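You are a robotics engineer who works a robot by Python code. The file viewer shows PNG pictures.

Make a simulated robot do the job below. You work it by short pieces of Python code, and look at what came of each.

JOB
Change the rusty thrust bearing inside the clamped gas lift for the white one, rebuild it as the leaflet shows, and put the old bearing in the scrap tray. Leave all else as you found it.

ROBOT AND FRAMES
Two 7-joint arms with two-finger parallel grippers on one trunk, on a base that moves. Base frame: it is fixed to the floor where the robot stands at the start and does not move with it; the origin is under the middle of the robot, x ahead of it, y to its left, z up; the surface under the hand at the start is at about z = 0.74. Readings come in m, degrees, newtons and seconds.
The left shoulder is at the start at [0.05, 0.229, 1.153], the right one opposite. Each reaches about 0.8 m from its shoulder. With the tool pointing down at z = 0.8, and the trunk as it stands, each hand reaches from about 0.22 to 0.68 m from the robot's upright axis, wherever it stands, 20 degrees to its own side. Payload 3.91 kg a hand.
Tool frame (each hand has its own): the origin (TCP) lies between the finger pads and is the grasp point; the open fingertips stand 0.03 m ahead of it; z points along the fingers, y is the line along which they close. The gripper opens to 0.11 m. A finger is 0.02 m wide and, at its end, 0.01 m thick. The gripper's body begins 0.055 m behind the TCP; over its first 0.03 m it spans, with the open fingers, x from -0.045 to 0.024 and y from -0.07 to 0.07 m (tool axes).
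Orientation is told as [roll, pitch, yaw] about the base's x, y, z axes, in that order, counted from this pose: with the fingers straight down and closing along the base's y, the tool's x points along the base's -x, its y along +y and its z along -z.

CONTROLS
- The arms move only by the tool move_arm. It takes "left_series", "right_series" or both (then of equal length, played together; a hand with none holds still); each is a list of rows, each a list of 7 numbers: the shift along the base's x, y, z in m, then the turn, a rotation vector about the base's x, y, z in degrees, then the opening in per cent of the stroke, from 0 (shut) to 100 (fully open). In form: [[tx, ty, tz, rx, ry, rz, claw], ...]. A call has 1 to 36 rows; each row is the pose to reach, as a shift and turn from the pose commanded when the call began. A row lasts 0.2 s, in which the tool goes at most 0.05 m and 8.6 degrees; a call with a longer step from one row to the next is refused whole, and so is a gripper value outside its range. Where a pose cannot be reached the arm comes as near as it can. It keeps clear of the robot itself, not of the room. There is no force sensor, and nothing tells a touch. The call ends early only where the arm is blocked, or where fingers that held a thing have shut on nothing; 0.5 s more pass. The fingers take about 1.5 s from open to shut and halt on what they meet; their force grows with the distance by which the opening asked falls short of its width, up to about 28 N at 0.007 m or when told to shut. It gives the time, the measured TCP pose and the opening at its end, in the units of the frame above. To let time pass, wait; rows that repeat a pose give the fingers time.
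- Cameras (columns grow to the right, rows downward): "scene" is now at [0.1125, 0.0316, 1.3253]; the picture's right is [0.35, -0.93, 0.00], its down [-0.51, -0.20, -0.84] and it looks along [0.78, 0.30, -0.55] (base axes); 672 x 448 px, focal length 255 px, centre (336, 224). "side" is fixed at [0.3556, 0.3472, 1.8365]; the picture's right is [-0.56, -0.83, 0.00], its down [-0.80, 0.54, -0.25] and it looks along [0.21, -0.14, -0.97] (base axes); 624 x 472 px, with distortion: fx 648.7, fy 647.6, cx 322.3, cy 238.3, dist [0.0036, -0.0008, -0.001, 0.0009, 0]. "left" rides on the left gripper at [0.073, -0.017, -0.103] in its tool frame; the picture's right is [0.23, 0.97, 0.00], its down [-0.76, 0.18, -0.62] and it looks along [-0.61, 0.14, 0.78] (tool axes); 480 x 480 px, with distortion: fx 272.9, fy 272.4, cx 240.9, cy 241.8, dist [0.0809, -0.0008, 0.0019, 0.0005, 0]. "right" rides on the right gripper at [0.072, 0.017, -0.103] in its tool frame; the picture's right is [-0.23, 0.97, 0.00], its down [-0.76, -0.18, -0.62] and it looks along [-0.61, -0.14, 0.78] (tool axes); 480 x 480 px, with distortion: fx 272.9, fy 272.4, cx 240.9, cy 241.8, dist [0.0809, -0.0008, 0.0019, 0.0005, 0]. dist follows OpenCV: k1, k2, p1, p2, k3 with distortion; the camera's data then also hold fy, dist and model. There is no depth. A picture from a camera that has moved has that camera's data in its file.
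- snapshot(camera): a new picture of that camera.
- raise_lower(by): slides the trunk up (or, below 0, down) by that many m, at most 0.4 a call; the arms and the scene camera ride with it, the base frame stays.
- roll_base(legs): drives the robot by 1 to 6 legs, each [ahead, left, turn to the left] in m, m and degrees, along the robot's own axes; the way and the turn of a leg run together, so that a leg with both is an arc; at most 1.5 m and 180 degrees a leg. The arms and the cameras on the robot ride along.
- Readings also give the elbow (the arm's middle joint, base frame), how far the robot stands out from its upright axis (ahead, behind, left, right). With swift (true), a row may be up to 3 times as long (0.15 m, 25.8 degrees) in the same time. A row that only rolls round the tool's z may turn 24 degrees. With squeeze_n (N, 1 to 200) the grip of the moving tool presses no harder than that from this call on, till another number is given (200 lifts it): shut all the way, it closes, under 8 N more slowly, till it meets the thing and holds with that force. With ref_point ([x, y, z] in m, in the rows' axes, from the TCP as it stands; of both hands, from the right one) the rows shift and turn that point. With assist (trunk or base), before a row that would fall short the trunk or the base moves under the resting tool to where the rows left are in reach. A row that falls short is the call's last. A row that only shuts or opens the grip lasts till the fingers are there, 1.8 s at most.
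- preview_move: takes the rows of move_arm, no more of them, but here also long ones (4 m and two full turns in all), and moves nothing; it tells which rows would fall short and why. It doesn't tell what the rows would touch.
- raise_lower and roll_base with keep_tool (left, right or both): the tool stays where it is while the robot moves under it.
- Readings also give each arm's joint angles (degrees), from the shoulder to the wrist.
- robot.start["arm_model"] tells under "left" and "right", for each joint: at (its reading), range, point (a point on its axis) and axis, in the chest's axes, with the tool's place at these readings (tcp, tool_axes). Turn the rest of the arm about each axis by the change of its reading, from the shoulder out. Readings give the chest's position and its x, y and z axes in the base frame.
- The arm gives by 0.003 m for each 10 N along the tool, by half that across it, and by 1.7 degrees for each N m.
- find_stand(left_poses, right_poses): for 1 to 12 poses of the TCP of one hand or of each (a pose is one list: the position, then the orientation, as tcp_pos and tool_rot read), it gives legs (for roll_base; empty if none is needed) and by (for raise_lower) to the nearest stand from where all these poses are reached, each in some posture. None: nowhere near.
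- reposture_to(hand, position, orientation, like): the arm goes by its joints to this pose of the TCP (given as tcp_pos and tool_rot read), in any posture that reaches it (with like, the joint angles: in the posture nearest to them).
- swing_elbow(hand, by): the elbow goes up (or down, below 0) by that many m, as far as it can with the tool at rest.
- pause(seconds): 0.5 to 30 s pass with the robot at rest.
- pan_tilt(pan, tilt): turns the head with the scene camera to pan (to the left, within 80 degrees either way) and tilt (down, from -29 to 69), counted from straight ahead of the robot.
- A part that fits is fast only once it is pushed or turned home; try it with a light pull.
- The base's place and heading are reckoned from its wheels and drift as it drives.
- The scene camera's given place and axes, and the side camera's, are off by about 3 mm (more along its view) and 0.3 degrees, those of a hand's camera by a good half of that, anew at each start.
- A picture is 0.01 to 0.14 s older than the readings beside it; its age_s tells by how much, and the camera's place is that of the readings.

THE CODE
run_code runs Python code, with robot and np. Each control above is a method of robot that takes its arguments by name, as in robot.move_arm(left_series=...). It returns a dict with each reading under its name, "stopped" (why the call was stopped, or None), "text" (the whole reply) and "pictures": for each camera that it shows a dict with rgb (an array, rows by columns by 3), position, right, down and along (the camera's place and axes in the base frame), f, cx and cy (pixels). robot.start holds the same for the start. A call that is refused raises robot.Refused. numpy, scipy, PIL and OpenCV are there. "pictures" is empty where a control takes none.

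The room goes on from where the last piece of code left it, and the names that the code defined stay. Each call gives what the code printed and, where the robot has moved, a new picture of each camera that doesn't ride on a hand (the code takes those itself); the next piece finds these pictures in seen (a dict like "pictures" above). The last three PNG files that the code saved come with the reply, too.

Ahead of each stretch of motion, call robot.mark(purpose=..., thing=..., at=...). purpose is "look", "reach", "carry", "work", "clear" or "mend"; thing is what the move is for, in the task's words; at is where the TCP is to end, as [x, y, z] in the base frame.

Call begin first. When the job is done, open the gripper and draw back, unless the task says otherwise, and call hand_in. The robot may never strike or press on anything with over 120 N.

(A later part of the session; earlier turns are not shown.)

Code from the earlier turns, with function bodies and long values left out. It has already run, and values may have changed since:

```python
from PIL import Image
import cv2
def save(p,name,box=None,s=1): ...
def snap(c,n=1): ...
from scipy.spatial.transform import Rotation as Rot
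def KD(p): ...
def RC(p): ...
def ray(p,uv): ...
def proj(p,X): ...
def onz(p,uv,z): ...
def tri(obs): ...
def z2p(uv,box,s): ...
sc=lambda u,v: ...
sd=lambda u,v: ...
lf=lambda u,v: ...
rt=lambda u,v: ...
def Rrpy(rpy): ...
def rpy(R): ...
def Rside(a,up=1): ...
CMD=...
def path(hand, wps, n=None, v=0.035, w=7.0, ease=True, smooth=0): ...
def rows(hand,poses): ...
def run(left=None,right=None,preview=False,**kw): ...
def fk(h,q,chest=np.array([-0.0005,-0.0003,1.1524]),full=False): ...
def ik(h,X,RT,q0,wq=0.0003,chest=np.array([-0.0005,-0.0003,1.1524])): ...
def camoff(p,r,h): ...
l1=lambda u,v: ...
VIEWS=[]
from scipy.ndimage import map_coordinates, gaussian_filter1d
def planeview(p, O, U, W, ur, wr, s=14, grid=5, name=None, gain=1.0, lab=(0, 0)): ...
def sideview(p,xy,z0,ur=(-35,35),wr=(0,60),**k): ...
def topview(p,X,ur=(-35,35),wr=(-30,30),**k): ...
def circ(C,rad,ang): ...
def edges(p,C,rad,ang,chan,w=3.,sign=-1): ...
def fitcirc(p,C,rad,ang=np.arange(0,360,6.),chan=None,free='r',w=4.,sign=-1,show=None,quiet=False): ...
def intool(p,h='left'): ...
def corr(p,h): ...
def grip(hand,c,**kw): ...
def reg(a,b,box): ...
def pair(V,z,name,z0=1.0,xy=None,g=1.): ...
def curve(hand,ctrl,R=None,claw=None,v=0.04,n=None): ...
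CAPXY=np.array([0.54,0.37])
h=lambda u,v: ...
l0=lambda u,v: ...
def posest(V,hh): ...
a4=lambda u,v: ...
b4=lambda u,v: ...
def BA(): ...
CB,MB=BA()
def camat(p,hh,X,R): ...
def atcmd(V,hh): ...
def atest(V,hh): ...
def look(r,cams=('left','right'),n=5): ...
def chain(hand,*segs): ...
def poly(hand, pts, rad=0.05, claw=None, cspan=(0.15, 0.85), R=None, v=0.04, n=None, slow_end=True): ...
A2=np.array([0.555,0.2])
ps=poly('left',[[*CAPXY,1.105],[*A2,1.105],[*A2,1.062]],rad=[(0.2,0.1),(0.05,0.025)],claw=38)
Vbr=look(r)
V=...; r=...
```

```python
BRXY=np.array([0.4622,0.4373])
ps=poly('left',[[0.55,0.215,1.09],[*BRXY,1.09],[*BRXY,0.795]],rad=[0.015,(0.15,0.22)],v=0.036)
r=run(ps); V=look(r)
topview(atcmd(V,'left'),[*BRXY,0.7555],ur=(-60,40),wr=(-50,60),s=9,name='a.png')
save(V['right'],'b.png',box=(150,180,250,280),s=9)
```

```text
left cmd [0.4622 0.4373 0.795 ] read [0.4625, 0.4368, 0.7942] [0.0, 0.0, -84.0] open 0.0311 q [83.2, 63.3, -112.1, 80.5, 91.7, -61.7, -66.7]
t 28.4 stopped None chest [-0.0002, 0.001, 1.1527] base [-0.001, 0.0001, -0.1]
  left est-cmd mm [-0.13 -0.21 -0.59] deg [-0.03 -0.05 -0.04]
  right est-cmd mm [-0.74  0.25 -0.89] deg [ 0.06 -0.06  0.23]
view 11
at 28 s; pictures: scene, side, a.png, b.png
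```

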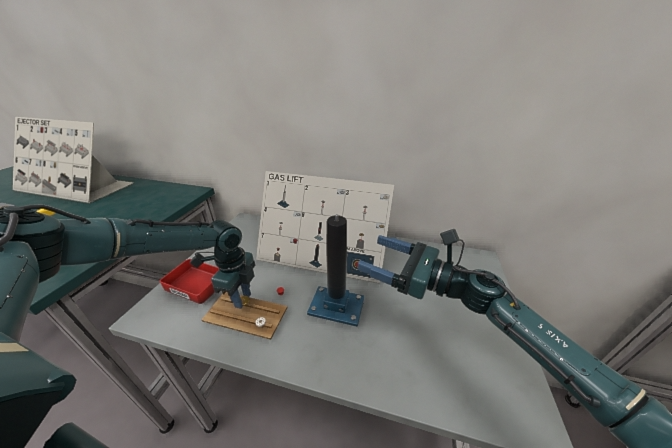

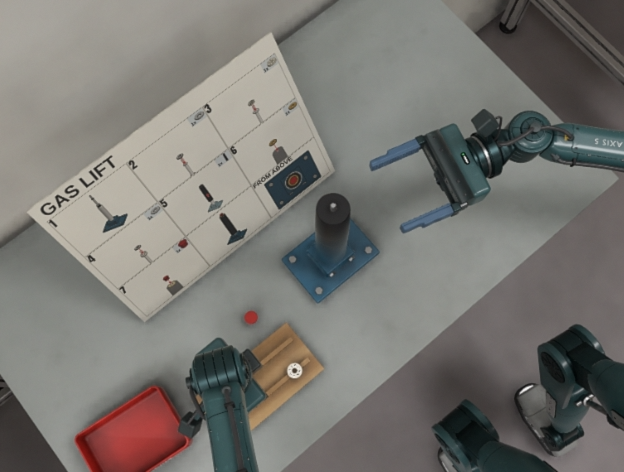

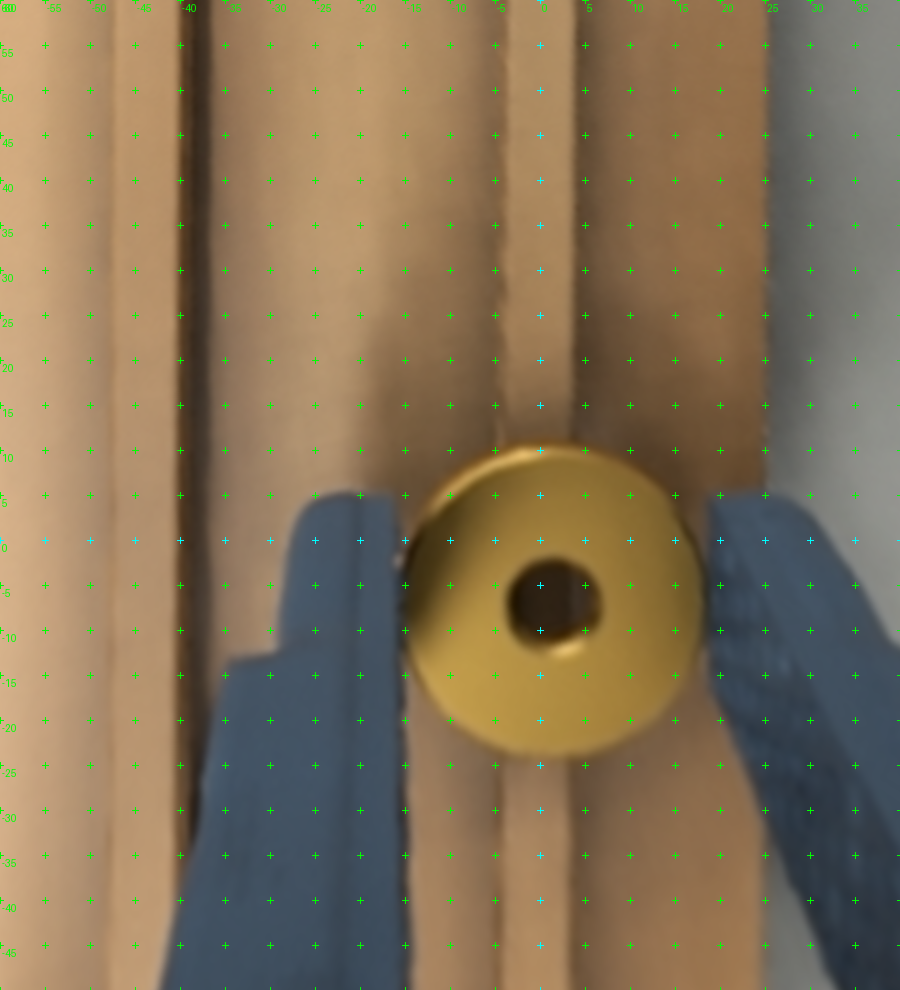

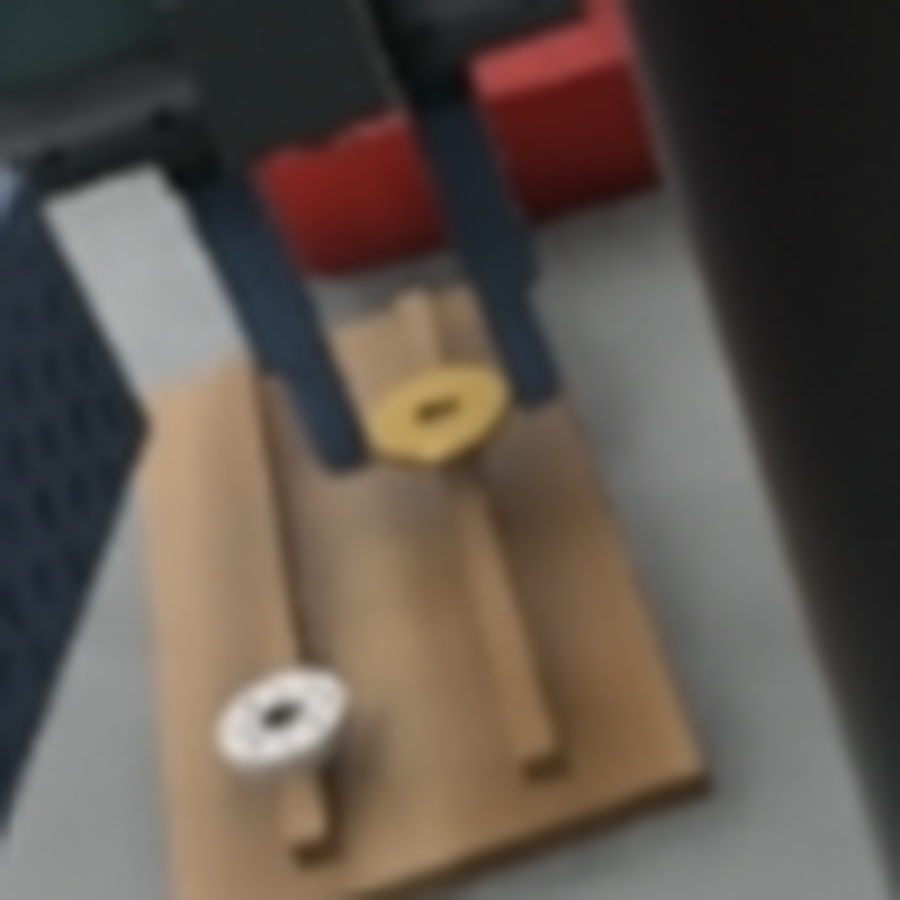

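```python
r=run(path('left',[([*BRXY,0.7855],)],n=3))
robot.mark(purpose="clear",thing="brass washer",at=[*BRXY,0.85])
r=grip('left',38); Vbrdown=look(r,('left',))
topview(atcmd(Vbrdown,'left'),[*BRXY,0.758],name='a.png')
fitcirc(atcmd(Vbrdown,'left'),[*BRXY,0.758],0.0047,chan=[.3,.6,.1],sign=1)
fitcirc(atcmd(V,'left'),[*BRXY,0.7675],0.0047,chan=[.3,.6,.1],sign=1)
TG=np.array([0.5556,0.2,0.975])
pl=poly('left',[[*BRXY,0.95],[0.48,0.39,1.05]],rad=0.08)
pr=poly('right',[TG],claw=55,n=len(pl),cspan=(0.4,1))
run(pl,pr,preview=True)
HOLD=np.array([0.53,0.04,0.985])
pv=chain('right',lambda:path('right',[(TG,)],n=2),lambda:poly('right',[TG+[0,0,0.28],[*HOLD[:2],1.255],HOLD],rad=0.01))
run(right=pv,preview=True)
sideview(CB['scene'],A2,0.74,ur=(-60,60),wr=(0,100),s=8,name='b.png',gain=1.6)
```

```text
left cmd [0.4622 0.4373 0.7855] read [0.4624, 0.4366, 0.7864] [0.0, 0.0, -84.0] open 0.0311 q [83.5, 62.2, -114.5, 79.5, 92.7, -59.8, -66.8]
t 29.3 stopped None chest [-0.001, 0.0006, 1.1523] base [-0.001, 0.0001, -0.1]
left cmd [0.4622 0.4373 0.7855] read [0.4621, 0.4374, 0.7846] [0.0, 0.0, -84.0] open 0.0422 q [83.4, 62.2, -114.5, 79.4, 92.6, -59.7, -66.7]
t 29.9 stopped None chest [-0.0007, 0.0007, 1.1522] base [-0.001, 0.0001, -0.1]
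  left est-cmd mm [-0.37  0.07 -0.65] deg [-0.01 -0.01  0.  ]
view 12
  circle [462.3 436.4 758. ] dia 9.71 rms 0.213
  circle [462.17 436.77 767.5 ] dia 9.5 rms 0.327
every row is in reach
every row is in reach
at 30 s; pictures: scene, side, a.png, b.png
```

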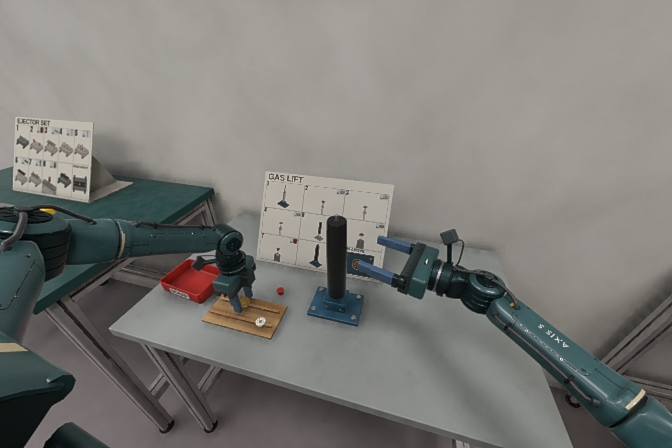

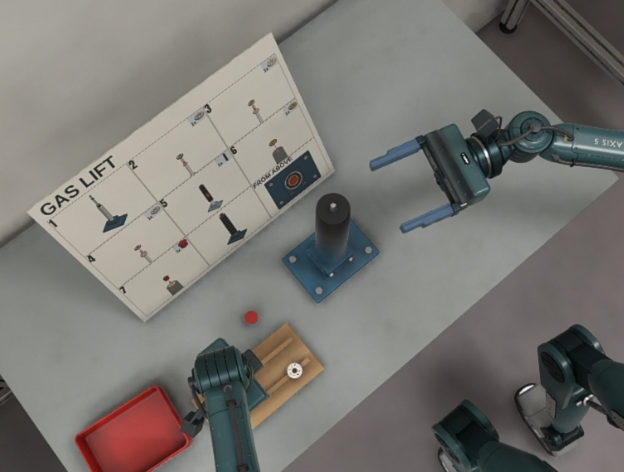

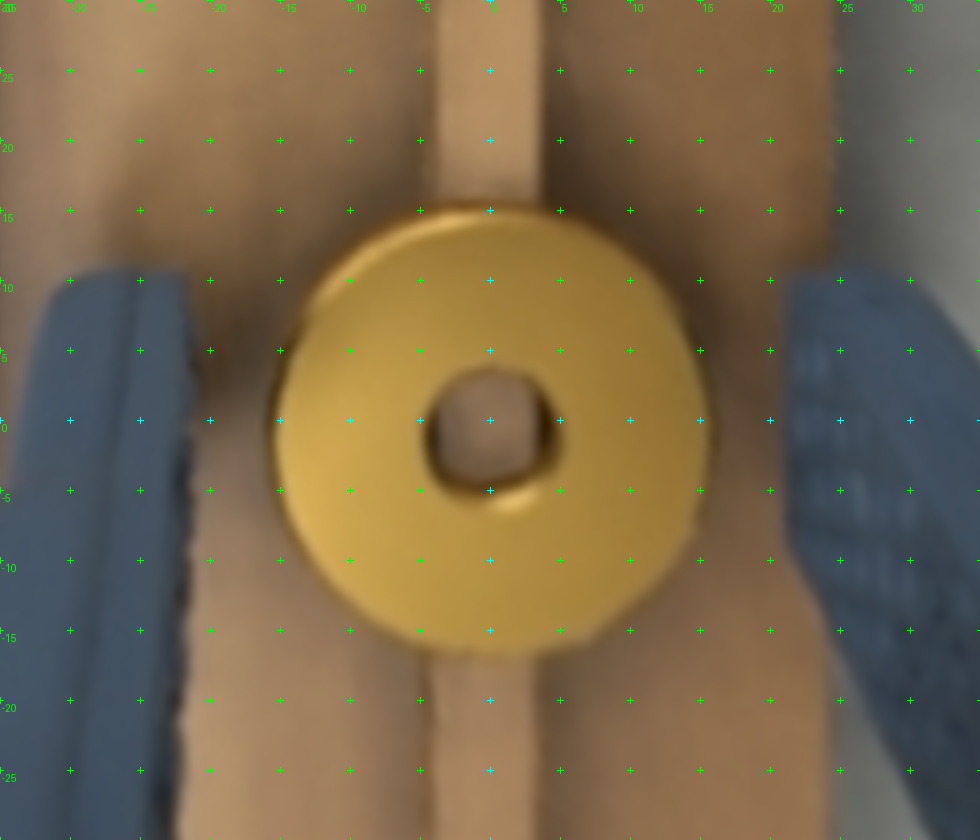

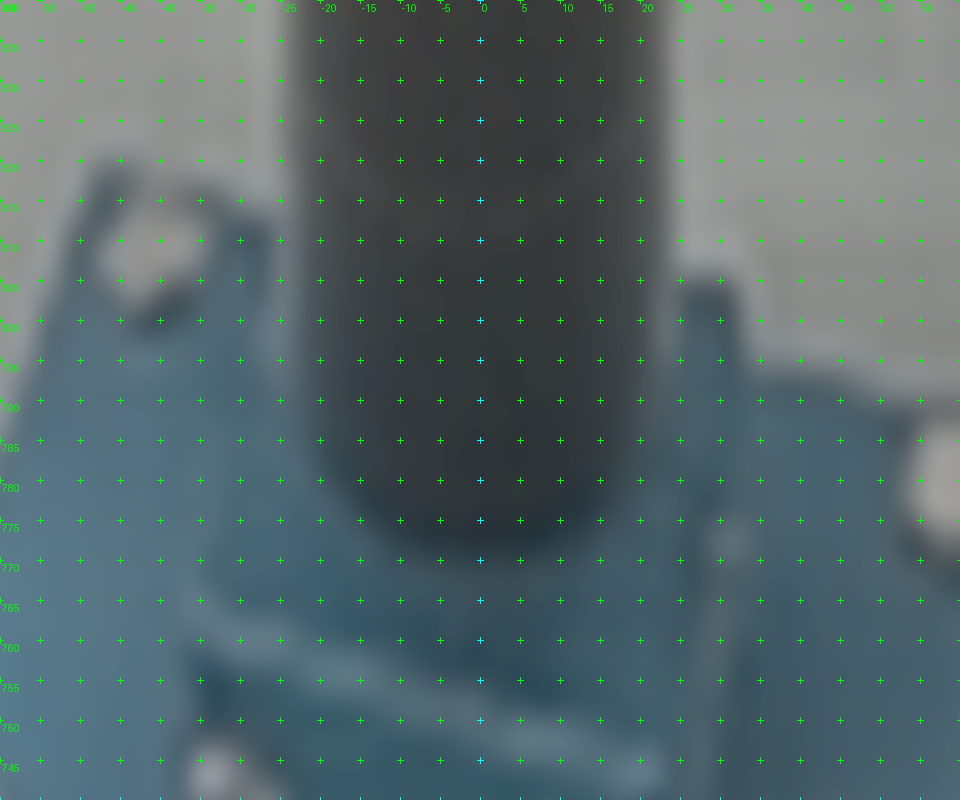

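```python
robot.mark(purpose="reach",thing="outer tube of the gas lift",at=TG.tolist())
r=run(pl,pr); V=look(r,('left','right','scene','side'))
def tubeaxis(p,zs,xy0,rad=0.0223,w=5):
    # silhouette edges of a dark vertical cylinder; returns lateral offset and half width per height
    out=[]
    d=np.r_[xy0,0]-np.r_[p['position'][:2],0]; D=np.linalg.norm(d); d/=D; U=np.array([d[1],-d[0],0])
    g=cv2.cvtColor(p['rgb'],cv2.COLOR_RGB2GRAY).astype(float); hw=rad/np.sqrt(1-(rad/D)**2)
    for z in zs:
        e=[]
        for sg in (-1,1):
            us=sg*(hw+np.arange(-w,w,0.05)*1e-3); uv=proj(p,np.r_[xy0,z]+us[:,None]*U)
            pr=map_coordinates(g,[uv[:,1],uv[:,0]],order=1,mode='nearest'); gr=gaussian_filter1d(pr,0.5*D/p['f']/0.00005,order=1); e.append(us[np.argmax(gr)])
        a=np.arctan(np.array(e)/D); out.append([z*1000,np.tan(a.mean())*D*1000,2*D*np.sin((a[1]-a[0])/2)*1000])
    return np.array(out)
print(tubeaxis(atcmd(V,'right'),np.arange(0.96,1.021,0.01),TG[:2]).round(2))
print(tubeaxis(atest(VIEWS[0],'right'),np.arange(0.86,1.021,0.02),A2).round(2))
save(V['right'],'a.png',s=2); sideview(atcmd(V,'right'),TG[:2],0.96,ur=(-45,45),wr=(0,90),s=10,name='b.png',gain=1.5)
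```

```text
left cmd [0.48 0.39 1.05] read [0.4801, 0.3897, 1.0509] [0.0, 0.0, -84.0] open 0.0422 q [111.4, 62.5, -103.4, 87.7, 99.5, -96.0, -59.5]
right cmd [0.5556 0.2    0.975 ] read [0.5565, 0.1991, 0.9744] [151.4, 89.8, 51.5] open 0.062 q [55.8, -2.1, -62.2, 54.4, -43.5, 32.3, -90.3]
t 32.4 stopped None chest [-0.0007, 0.0007, 1.1525] base [-0.001, 0.0001, -0.1]
  left est-cmd mm [-0.45 -0.61  1.64] deg [-0.01 -0.01 -0.02]
  right est-cmd mm [ 0.98 -0.2  -0.92] deg [ 0.19 -0.14  0.04]
view 13
[[ 960.     -0.45   49.26]
 [ 970.     -1.44   47.04]
 [ 980.     -1.02   45.85]
 [ 990.     -2.5    48.36]
 [1000.     -1.59   45.19]
 [1010.     -1.57   44.68]
 [1020.     -1.6    44.08]]
[[ 860.     -0.32   48.58]
 [ 880.     -0.39   48.33]
 [ 900.     -0.39   48.33]
 [ 920.     -0.44   48.72]
 [ 940.      0.1    47.74]
 [ 960.      0.07   46.71]
 [ 980.     -0.91   45.73]
 [1000.     -0.62   45.24]
 [1020.     -0.64   44.3 ]]
at 32 s; pictures: scene, side, a.png, b.png
```

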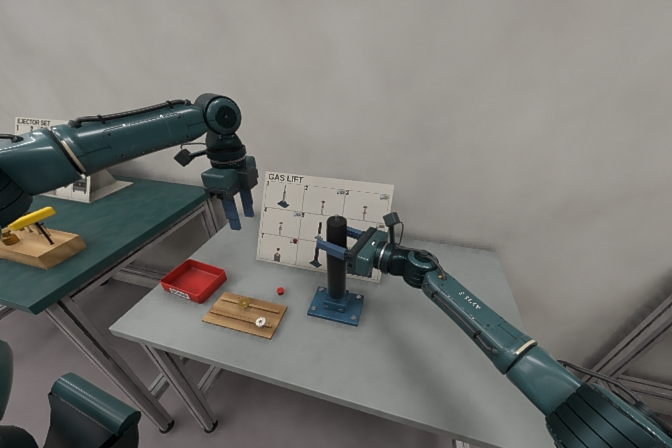

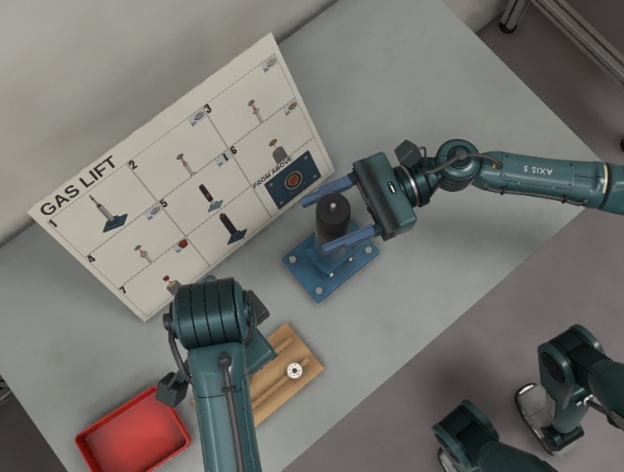

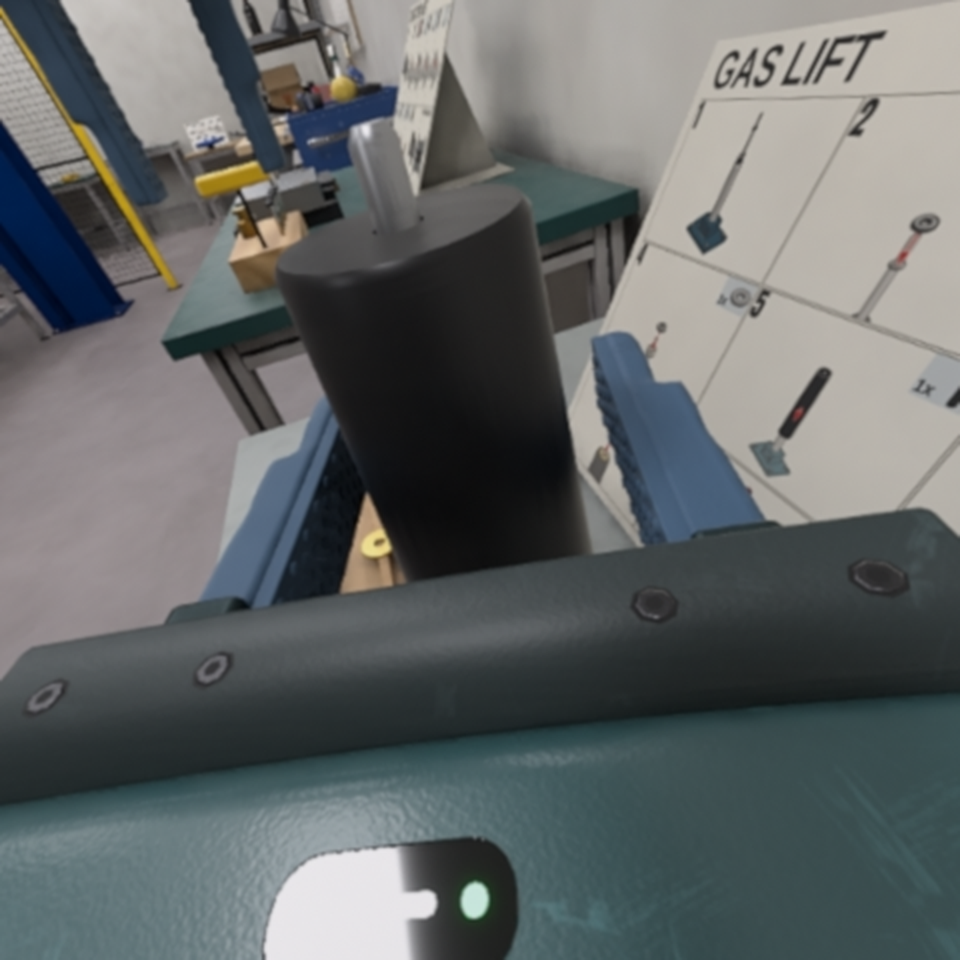

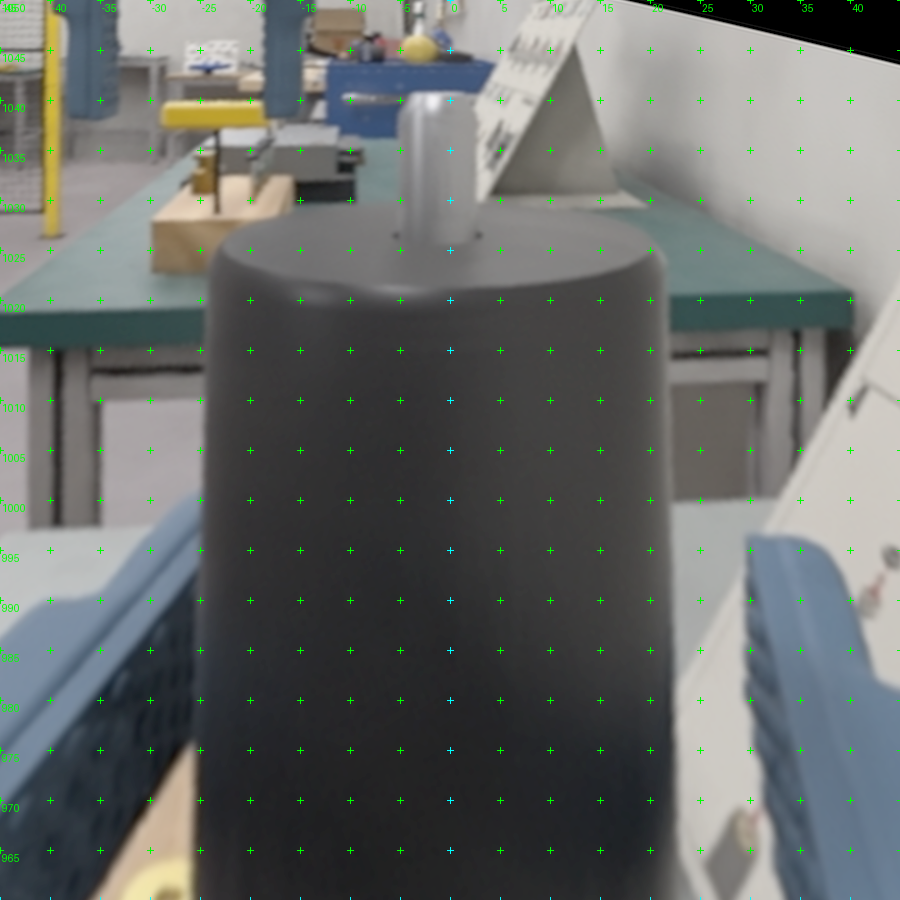

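```python
V13=V
TG=np.array([0.5541,0.2003,0.912])
robot.mark(purpose="reach",thing="outer tube of the gas lift",at=TG.tolist())
r=run(right=path('right',[(TG,)],n=4)); V=look(r,('right','scene','side'))
print(tubeaxis(atcmd(V,'right'),np.arange(0.895,0.981,0.005),TG[:2],rad=0.024,w=2.5).round(2))
sideview(atcmd(V,'right'),TG[:2],0.89,ur=(-45,45),wr=(0,90),s=10,name='b.png',gain=1.5)
save(V13['right'],'a.png',box=(300,10,480,250),s=5); save(V['right'],'c.png',box=(300,0,480,240),s=5)
```

```text
right cmd [0.5541 0.2003 0.912 ] read [0.5545, 0.2008, 0.9112] [157.9, 89.7, 58.0] open 0.062 q [50.5, -7.3, -57.2, 42.6, -42.2, 39.2, -102.9]
t 33.6 stopped None chest [-0.0007, 0.0007, 1.1526] base [-0.001, 0.0001, -0.1]
  right est-cmd mm [ 0.08  0.93 -0.63] deg [ 0.26 -0.16  0.09]
view 14
[[895.     0.64  49.24]
 [900.     0.78  49.33]
 [905.     0.75  49.55]
 [910.     0.97  49.14]
 [915.     0.99  49.19]
 [920.     1.08  48.91]
 [925.     1.18  49.  ]
 [930.     0.4   50.6 ]
 [935.     1.15  49.05]
 [940.     1.16  48.68]
 [945.     0.85  48.91]
 [950.     0.64  48.23]
 [955.     0.71  48.  ]
 [960.     0.97  47.21]
 [965.     0.71  47.45]
 [970.     0.78  47.31]
 [975.    -0.12  49.42]
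 [980.     1.07  47.12]]
at 34 s; pictures: scene, side, b.png, a.png, c.png
```

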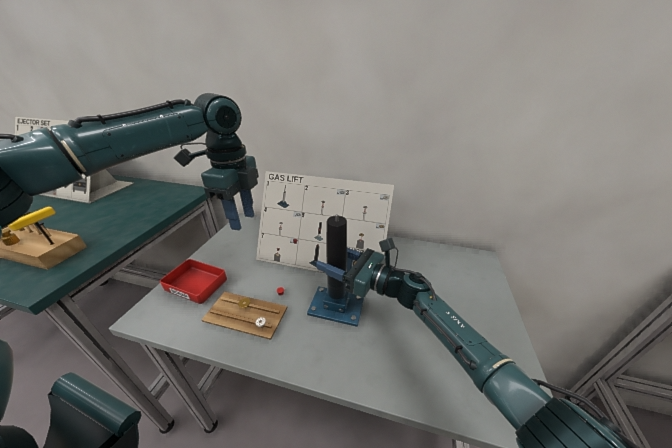

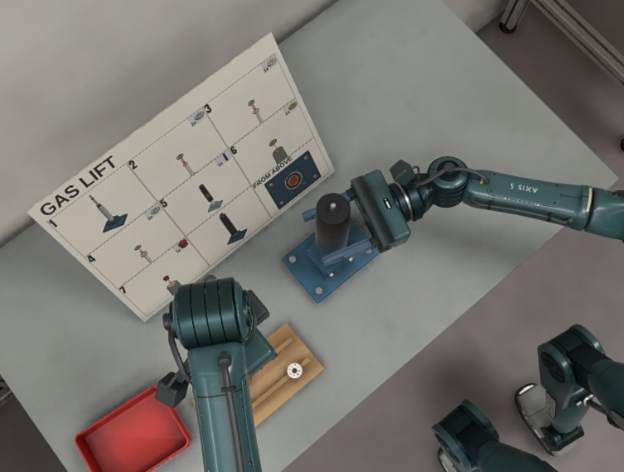

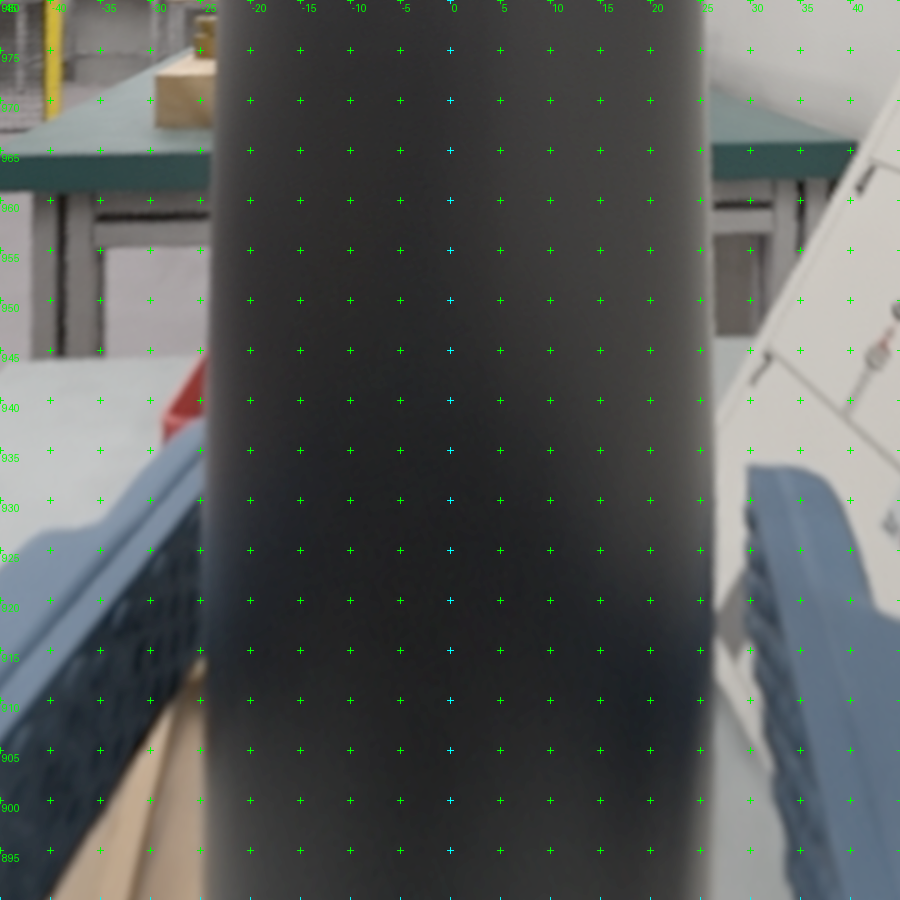

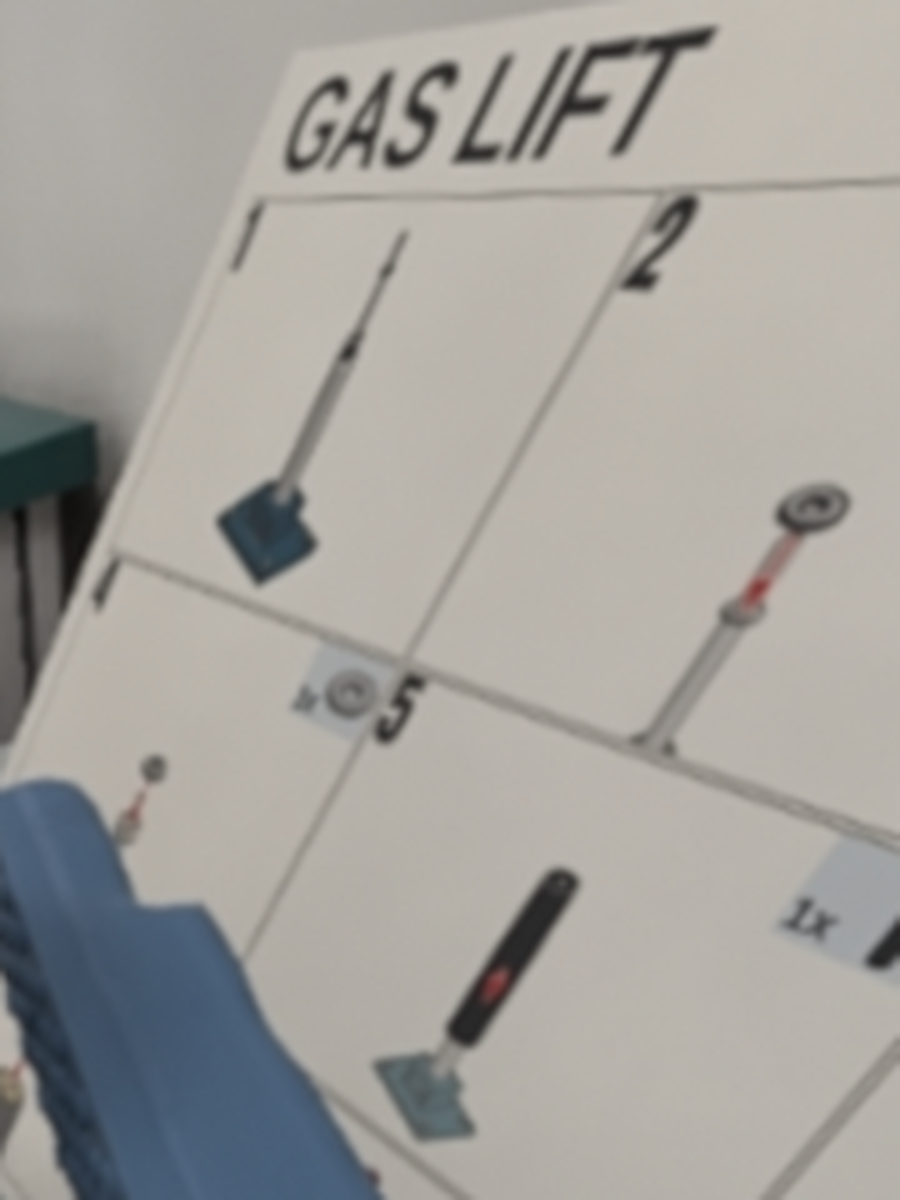

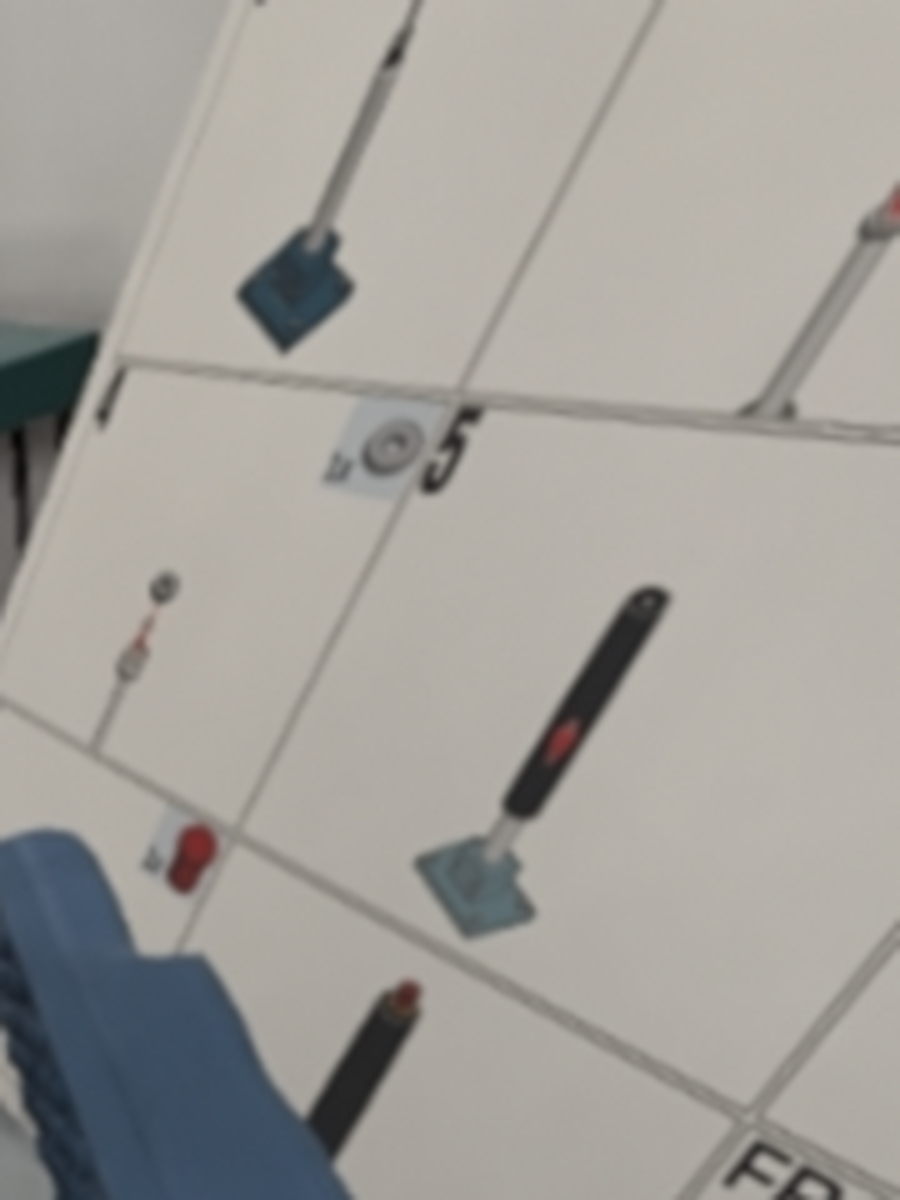

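```python
r=grip('right',0,squeeze_n=200); Vtube=look(r,('right','scene','side'))
print(tubeaxis(atcmd(Vtube,'right'),np.arange(0.90,0.981,0.01),TG[:2],rad=0.024,w=2.5).round(2).T)
TXY=np.array([0.5545,0.2])
robot.mark(purpose="work",thing="outer tube: draw it up off the cylinder",at=[*TXY,1.18])
r=run(right=poly('right',[[*TXY,1.06]],v=0.016)); V=look(r,('right','scene','side','left')); Vt1=V
print(tubeaxis(atcmd(V,'right'),np.arange(0.90,0.981,0.01)+0.148,TXY,rad=0.024,w=2.5).round(2).T)
def fixcam(V,k):
    q=dict(CB[k]); q['rgb']=V[k]['rgb']; return q
print(V['scene']['position'])
sideview(fixcam(V,'scene'),A2,0.74,ur=(-80,80),wr=(0,460),s=3,grid=20,name='a.png',gain=1.4)
save(V['left'],'b.png',s=2)
```

```text
right cmd [0.5541 0.2003 0.912 ] read [0.555, 0.2006, 0.9113] [172.1, 89.8, 72.3] open 0.0479 q [50.7, -7.2, -57.4, 42.6, -42.3, 39.1, -102.5]
t 34.7 stopped None chest [-0.0007, 0.0007, 1.1525] base [-0.001, 0.0001, -0.1]
  right est-cmd mm [ 0.65  0.4  -0.68] deg [ 0.13 -0.06  0.09]
view 15
[[900.   910.   920.   930.   940.   950.   960.   970.   980.  ]
 [ -0.52   0.19  -0.42  -0.12   0.28  -0.24   0.05  -0.09   0.21]
 [ 48.27  48.28  50.56  48.78  48.55  48.09  47.17  47.26  46.85]]
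right cmd [0.5545 0.2    1.06  ] read [0.5553, 0.2021, 1.06] [-169.4, 89.8, 90.7] open 0.0479 q [66.9, 2.5, -69.1, 64.1, -42.7, 25.2, -75.4]
t 37.4 stopped None chest [0.0004, -0.0013, 1.1514] base [-0.001, 0.0001, -0.1]
  left est-cmd mm [-0.33 -0.3   1.78] deg [0.01 0.03 0.02]
  right est-cmd mm [0.05 1.38 0.58] deg [ 0.2  -0.01  0.09]
view 16
[[1048.   1058.   1068.   1078.   1088.   1098.   1108.   1118.   1128.  ]
 [   0.52    0.17   -0.45   -0.21    0.     -0.05   -1.06    0.07    0.26]
 [  49.92   48.23   50.51   48.96   48.18   47.91   49.96   47.68   46.85]]
[0.1129 0.0318 1.3246]
at 37 s; pictures: scene, side, a.png, b.png
```

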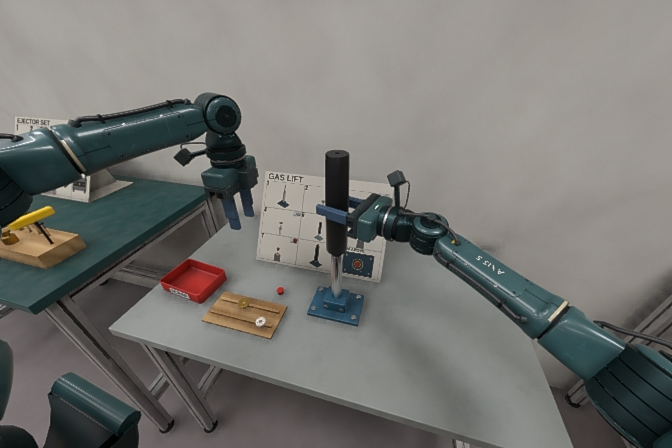

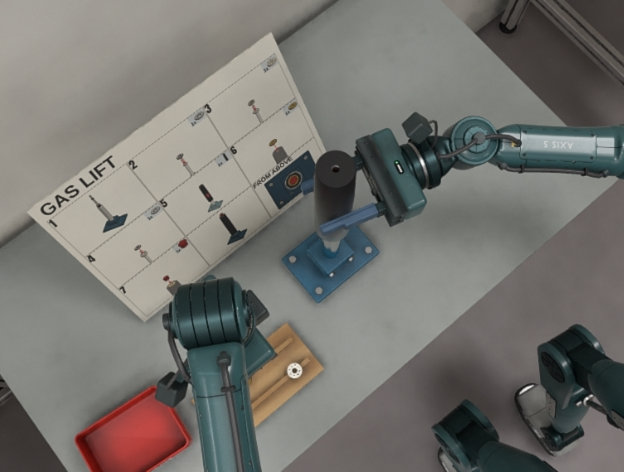

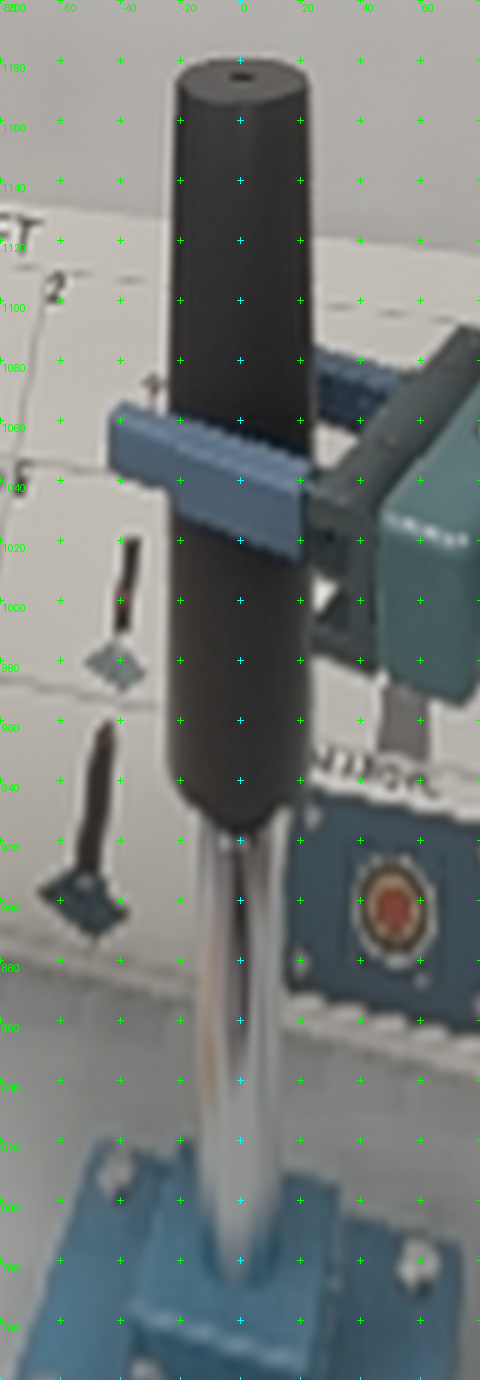

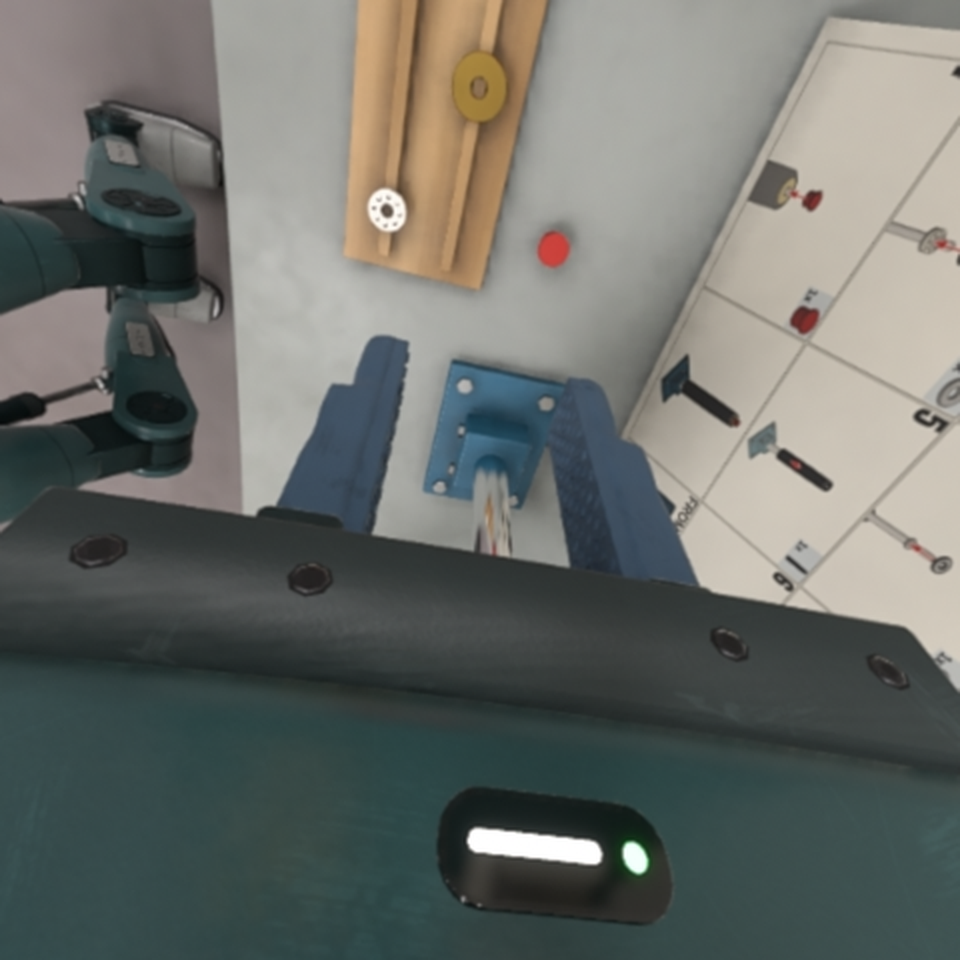

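```python
r=run(right=poly('right',[[*TXY,1.175]],v=0.016)); V=look(r,('right','scene','side')); Vt2=V
print(tubeaxis(atcmd(V,'right'),np.arange(0.90,0.981,0.01)+0.263,TXY,rad=0.024,w=2.5).round(2).T)
sideview(fixcam(V,'scene'),A2,0.9,ur=(-80,80),wr=(0,200),s=5,grid=10,name='a.png',gain=1.2)
```

```text
right cmd [0.5545 0.2    1.175 ] read [0.5557, 0.1984, 1.1738] [-155.7, 90.0, 104.3] open 0.0479 q [82.6, 4.5, -73.4, 67.1, -42.1, 22.8, -59.1]
t 39.7 stopped None chest [0.0004, -0.0014, 1.1514] base [-0.001, 0.0001, -0.1]
  right est-cmd mm [ 0.94 -1.1  -1.36] deg [ 0.13 -0.03  0.01]
view 17
[[1163.   1173.   1183.   1193.   1203.   1213.   1223.   1233.   1243.  ]
 [  -0.57    0.24   -0.42   -0.21    0.02   -0.87    0.28    0.36    0.31]
 [  48.09   48.64   50.56   49.05   48.14   50.24   47.72   47.22   46.76]]
at 40 s; pictures: scene, side, a.png
```

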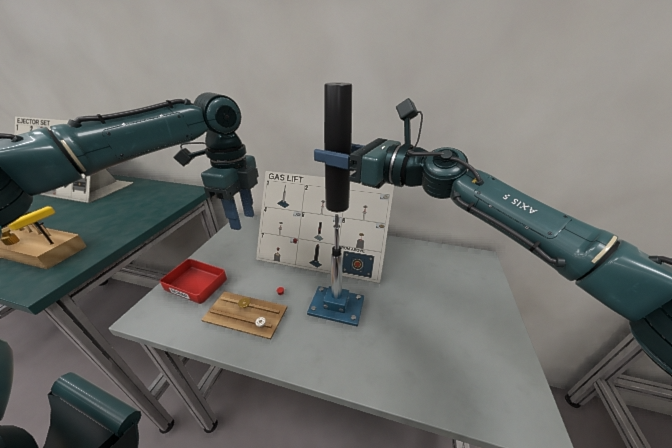

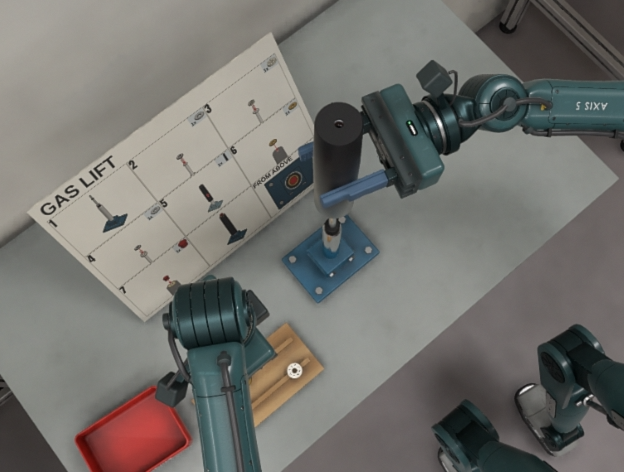

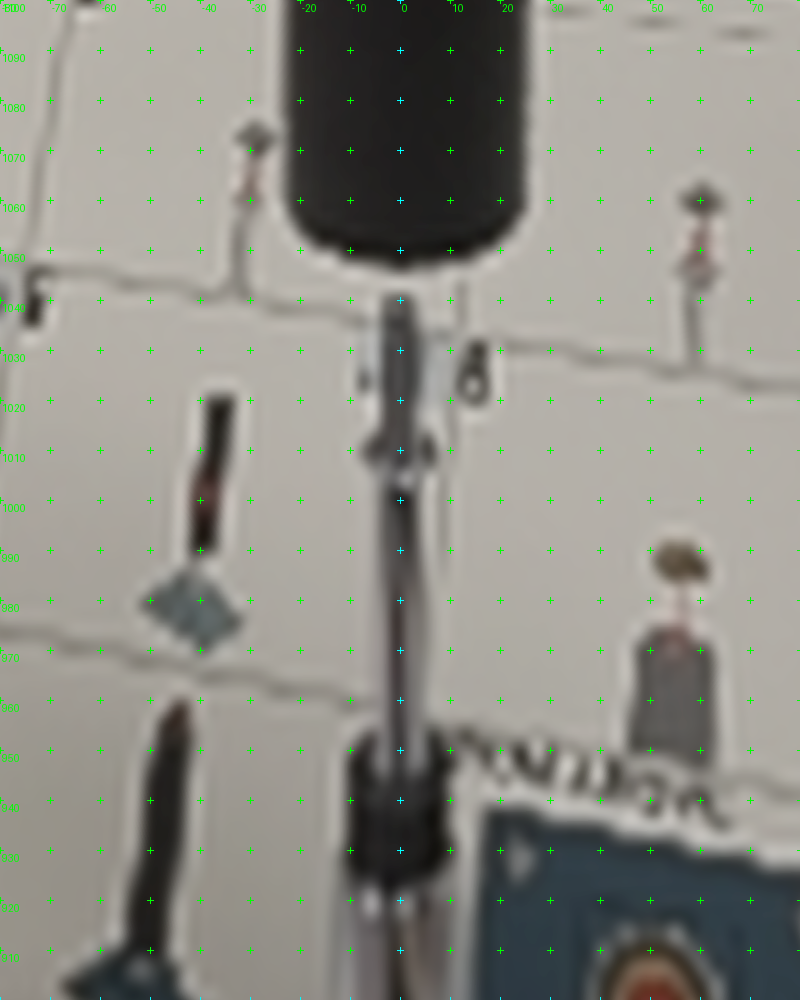

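```python
def crop(p,c,hw,s,gain=1.):
    c=np.round(c).astype(int); a=np.array(Image.fromarray(p['rgb']).crop((c[0]-hw,c[1]-hw,c[0]+hw,c[1]+hw)).resize((2*hw*s,2*hw*s),Image.LANCZOS))
    return (255*(a/255.)**(1/gain)).astype(np.uint8)
S=snap('side',8); Sc=snap('scene',8)
Image.fromarray(np.hstack([crop(Vt1['side'],(336,168),26,14,1.8),crop(S,(338,123),26,14,1.8)])).save('a.png')
Image.fromarray(np.hstack([crop(S,(333,225),36,10,1.3),crop(Sc,(337,232),36,10,1.2)])).save('b.png')
Image.fromarray(np.hstack([snap('left',4)['rgb'],snap('right',4)['rgb']])).resize((1728,864),Image.LANCZOS).save('c.png')
```

```text
at 40 s; pictures: a.png, b.png, c.png
```

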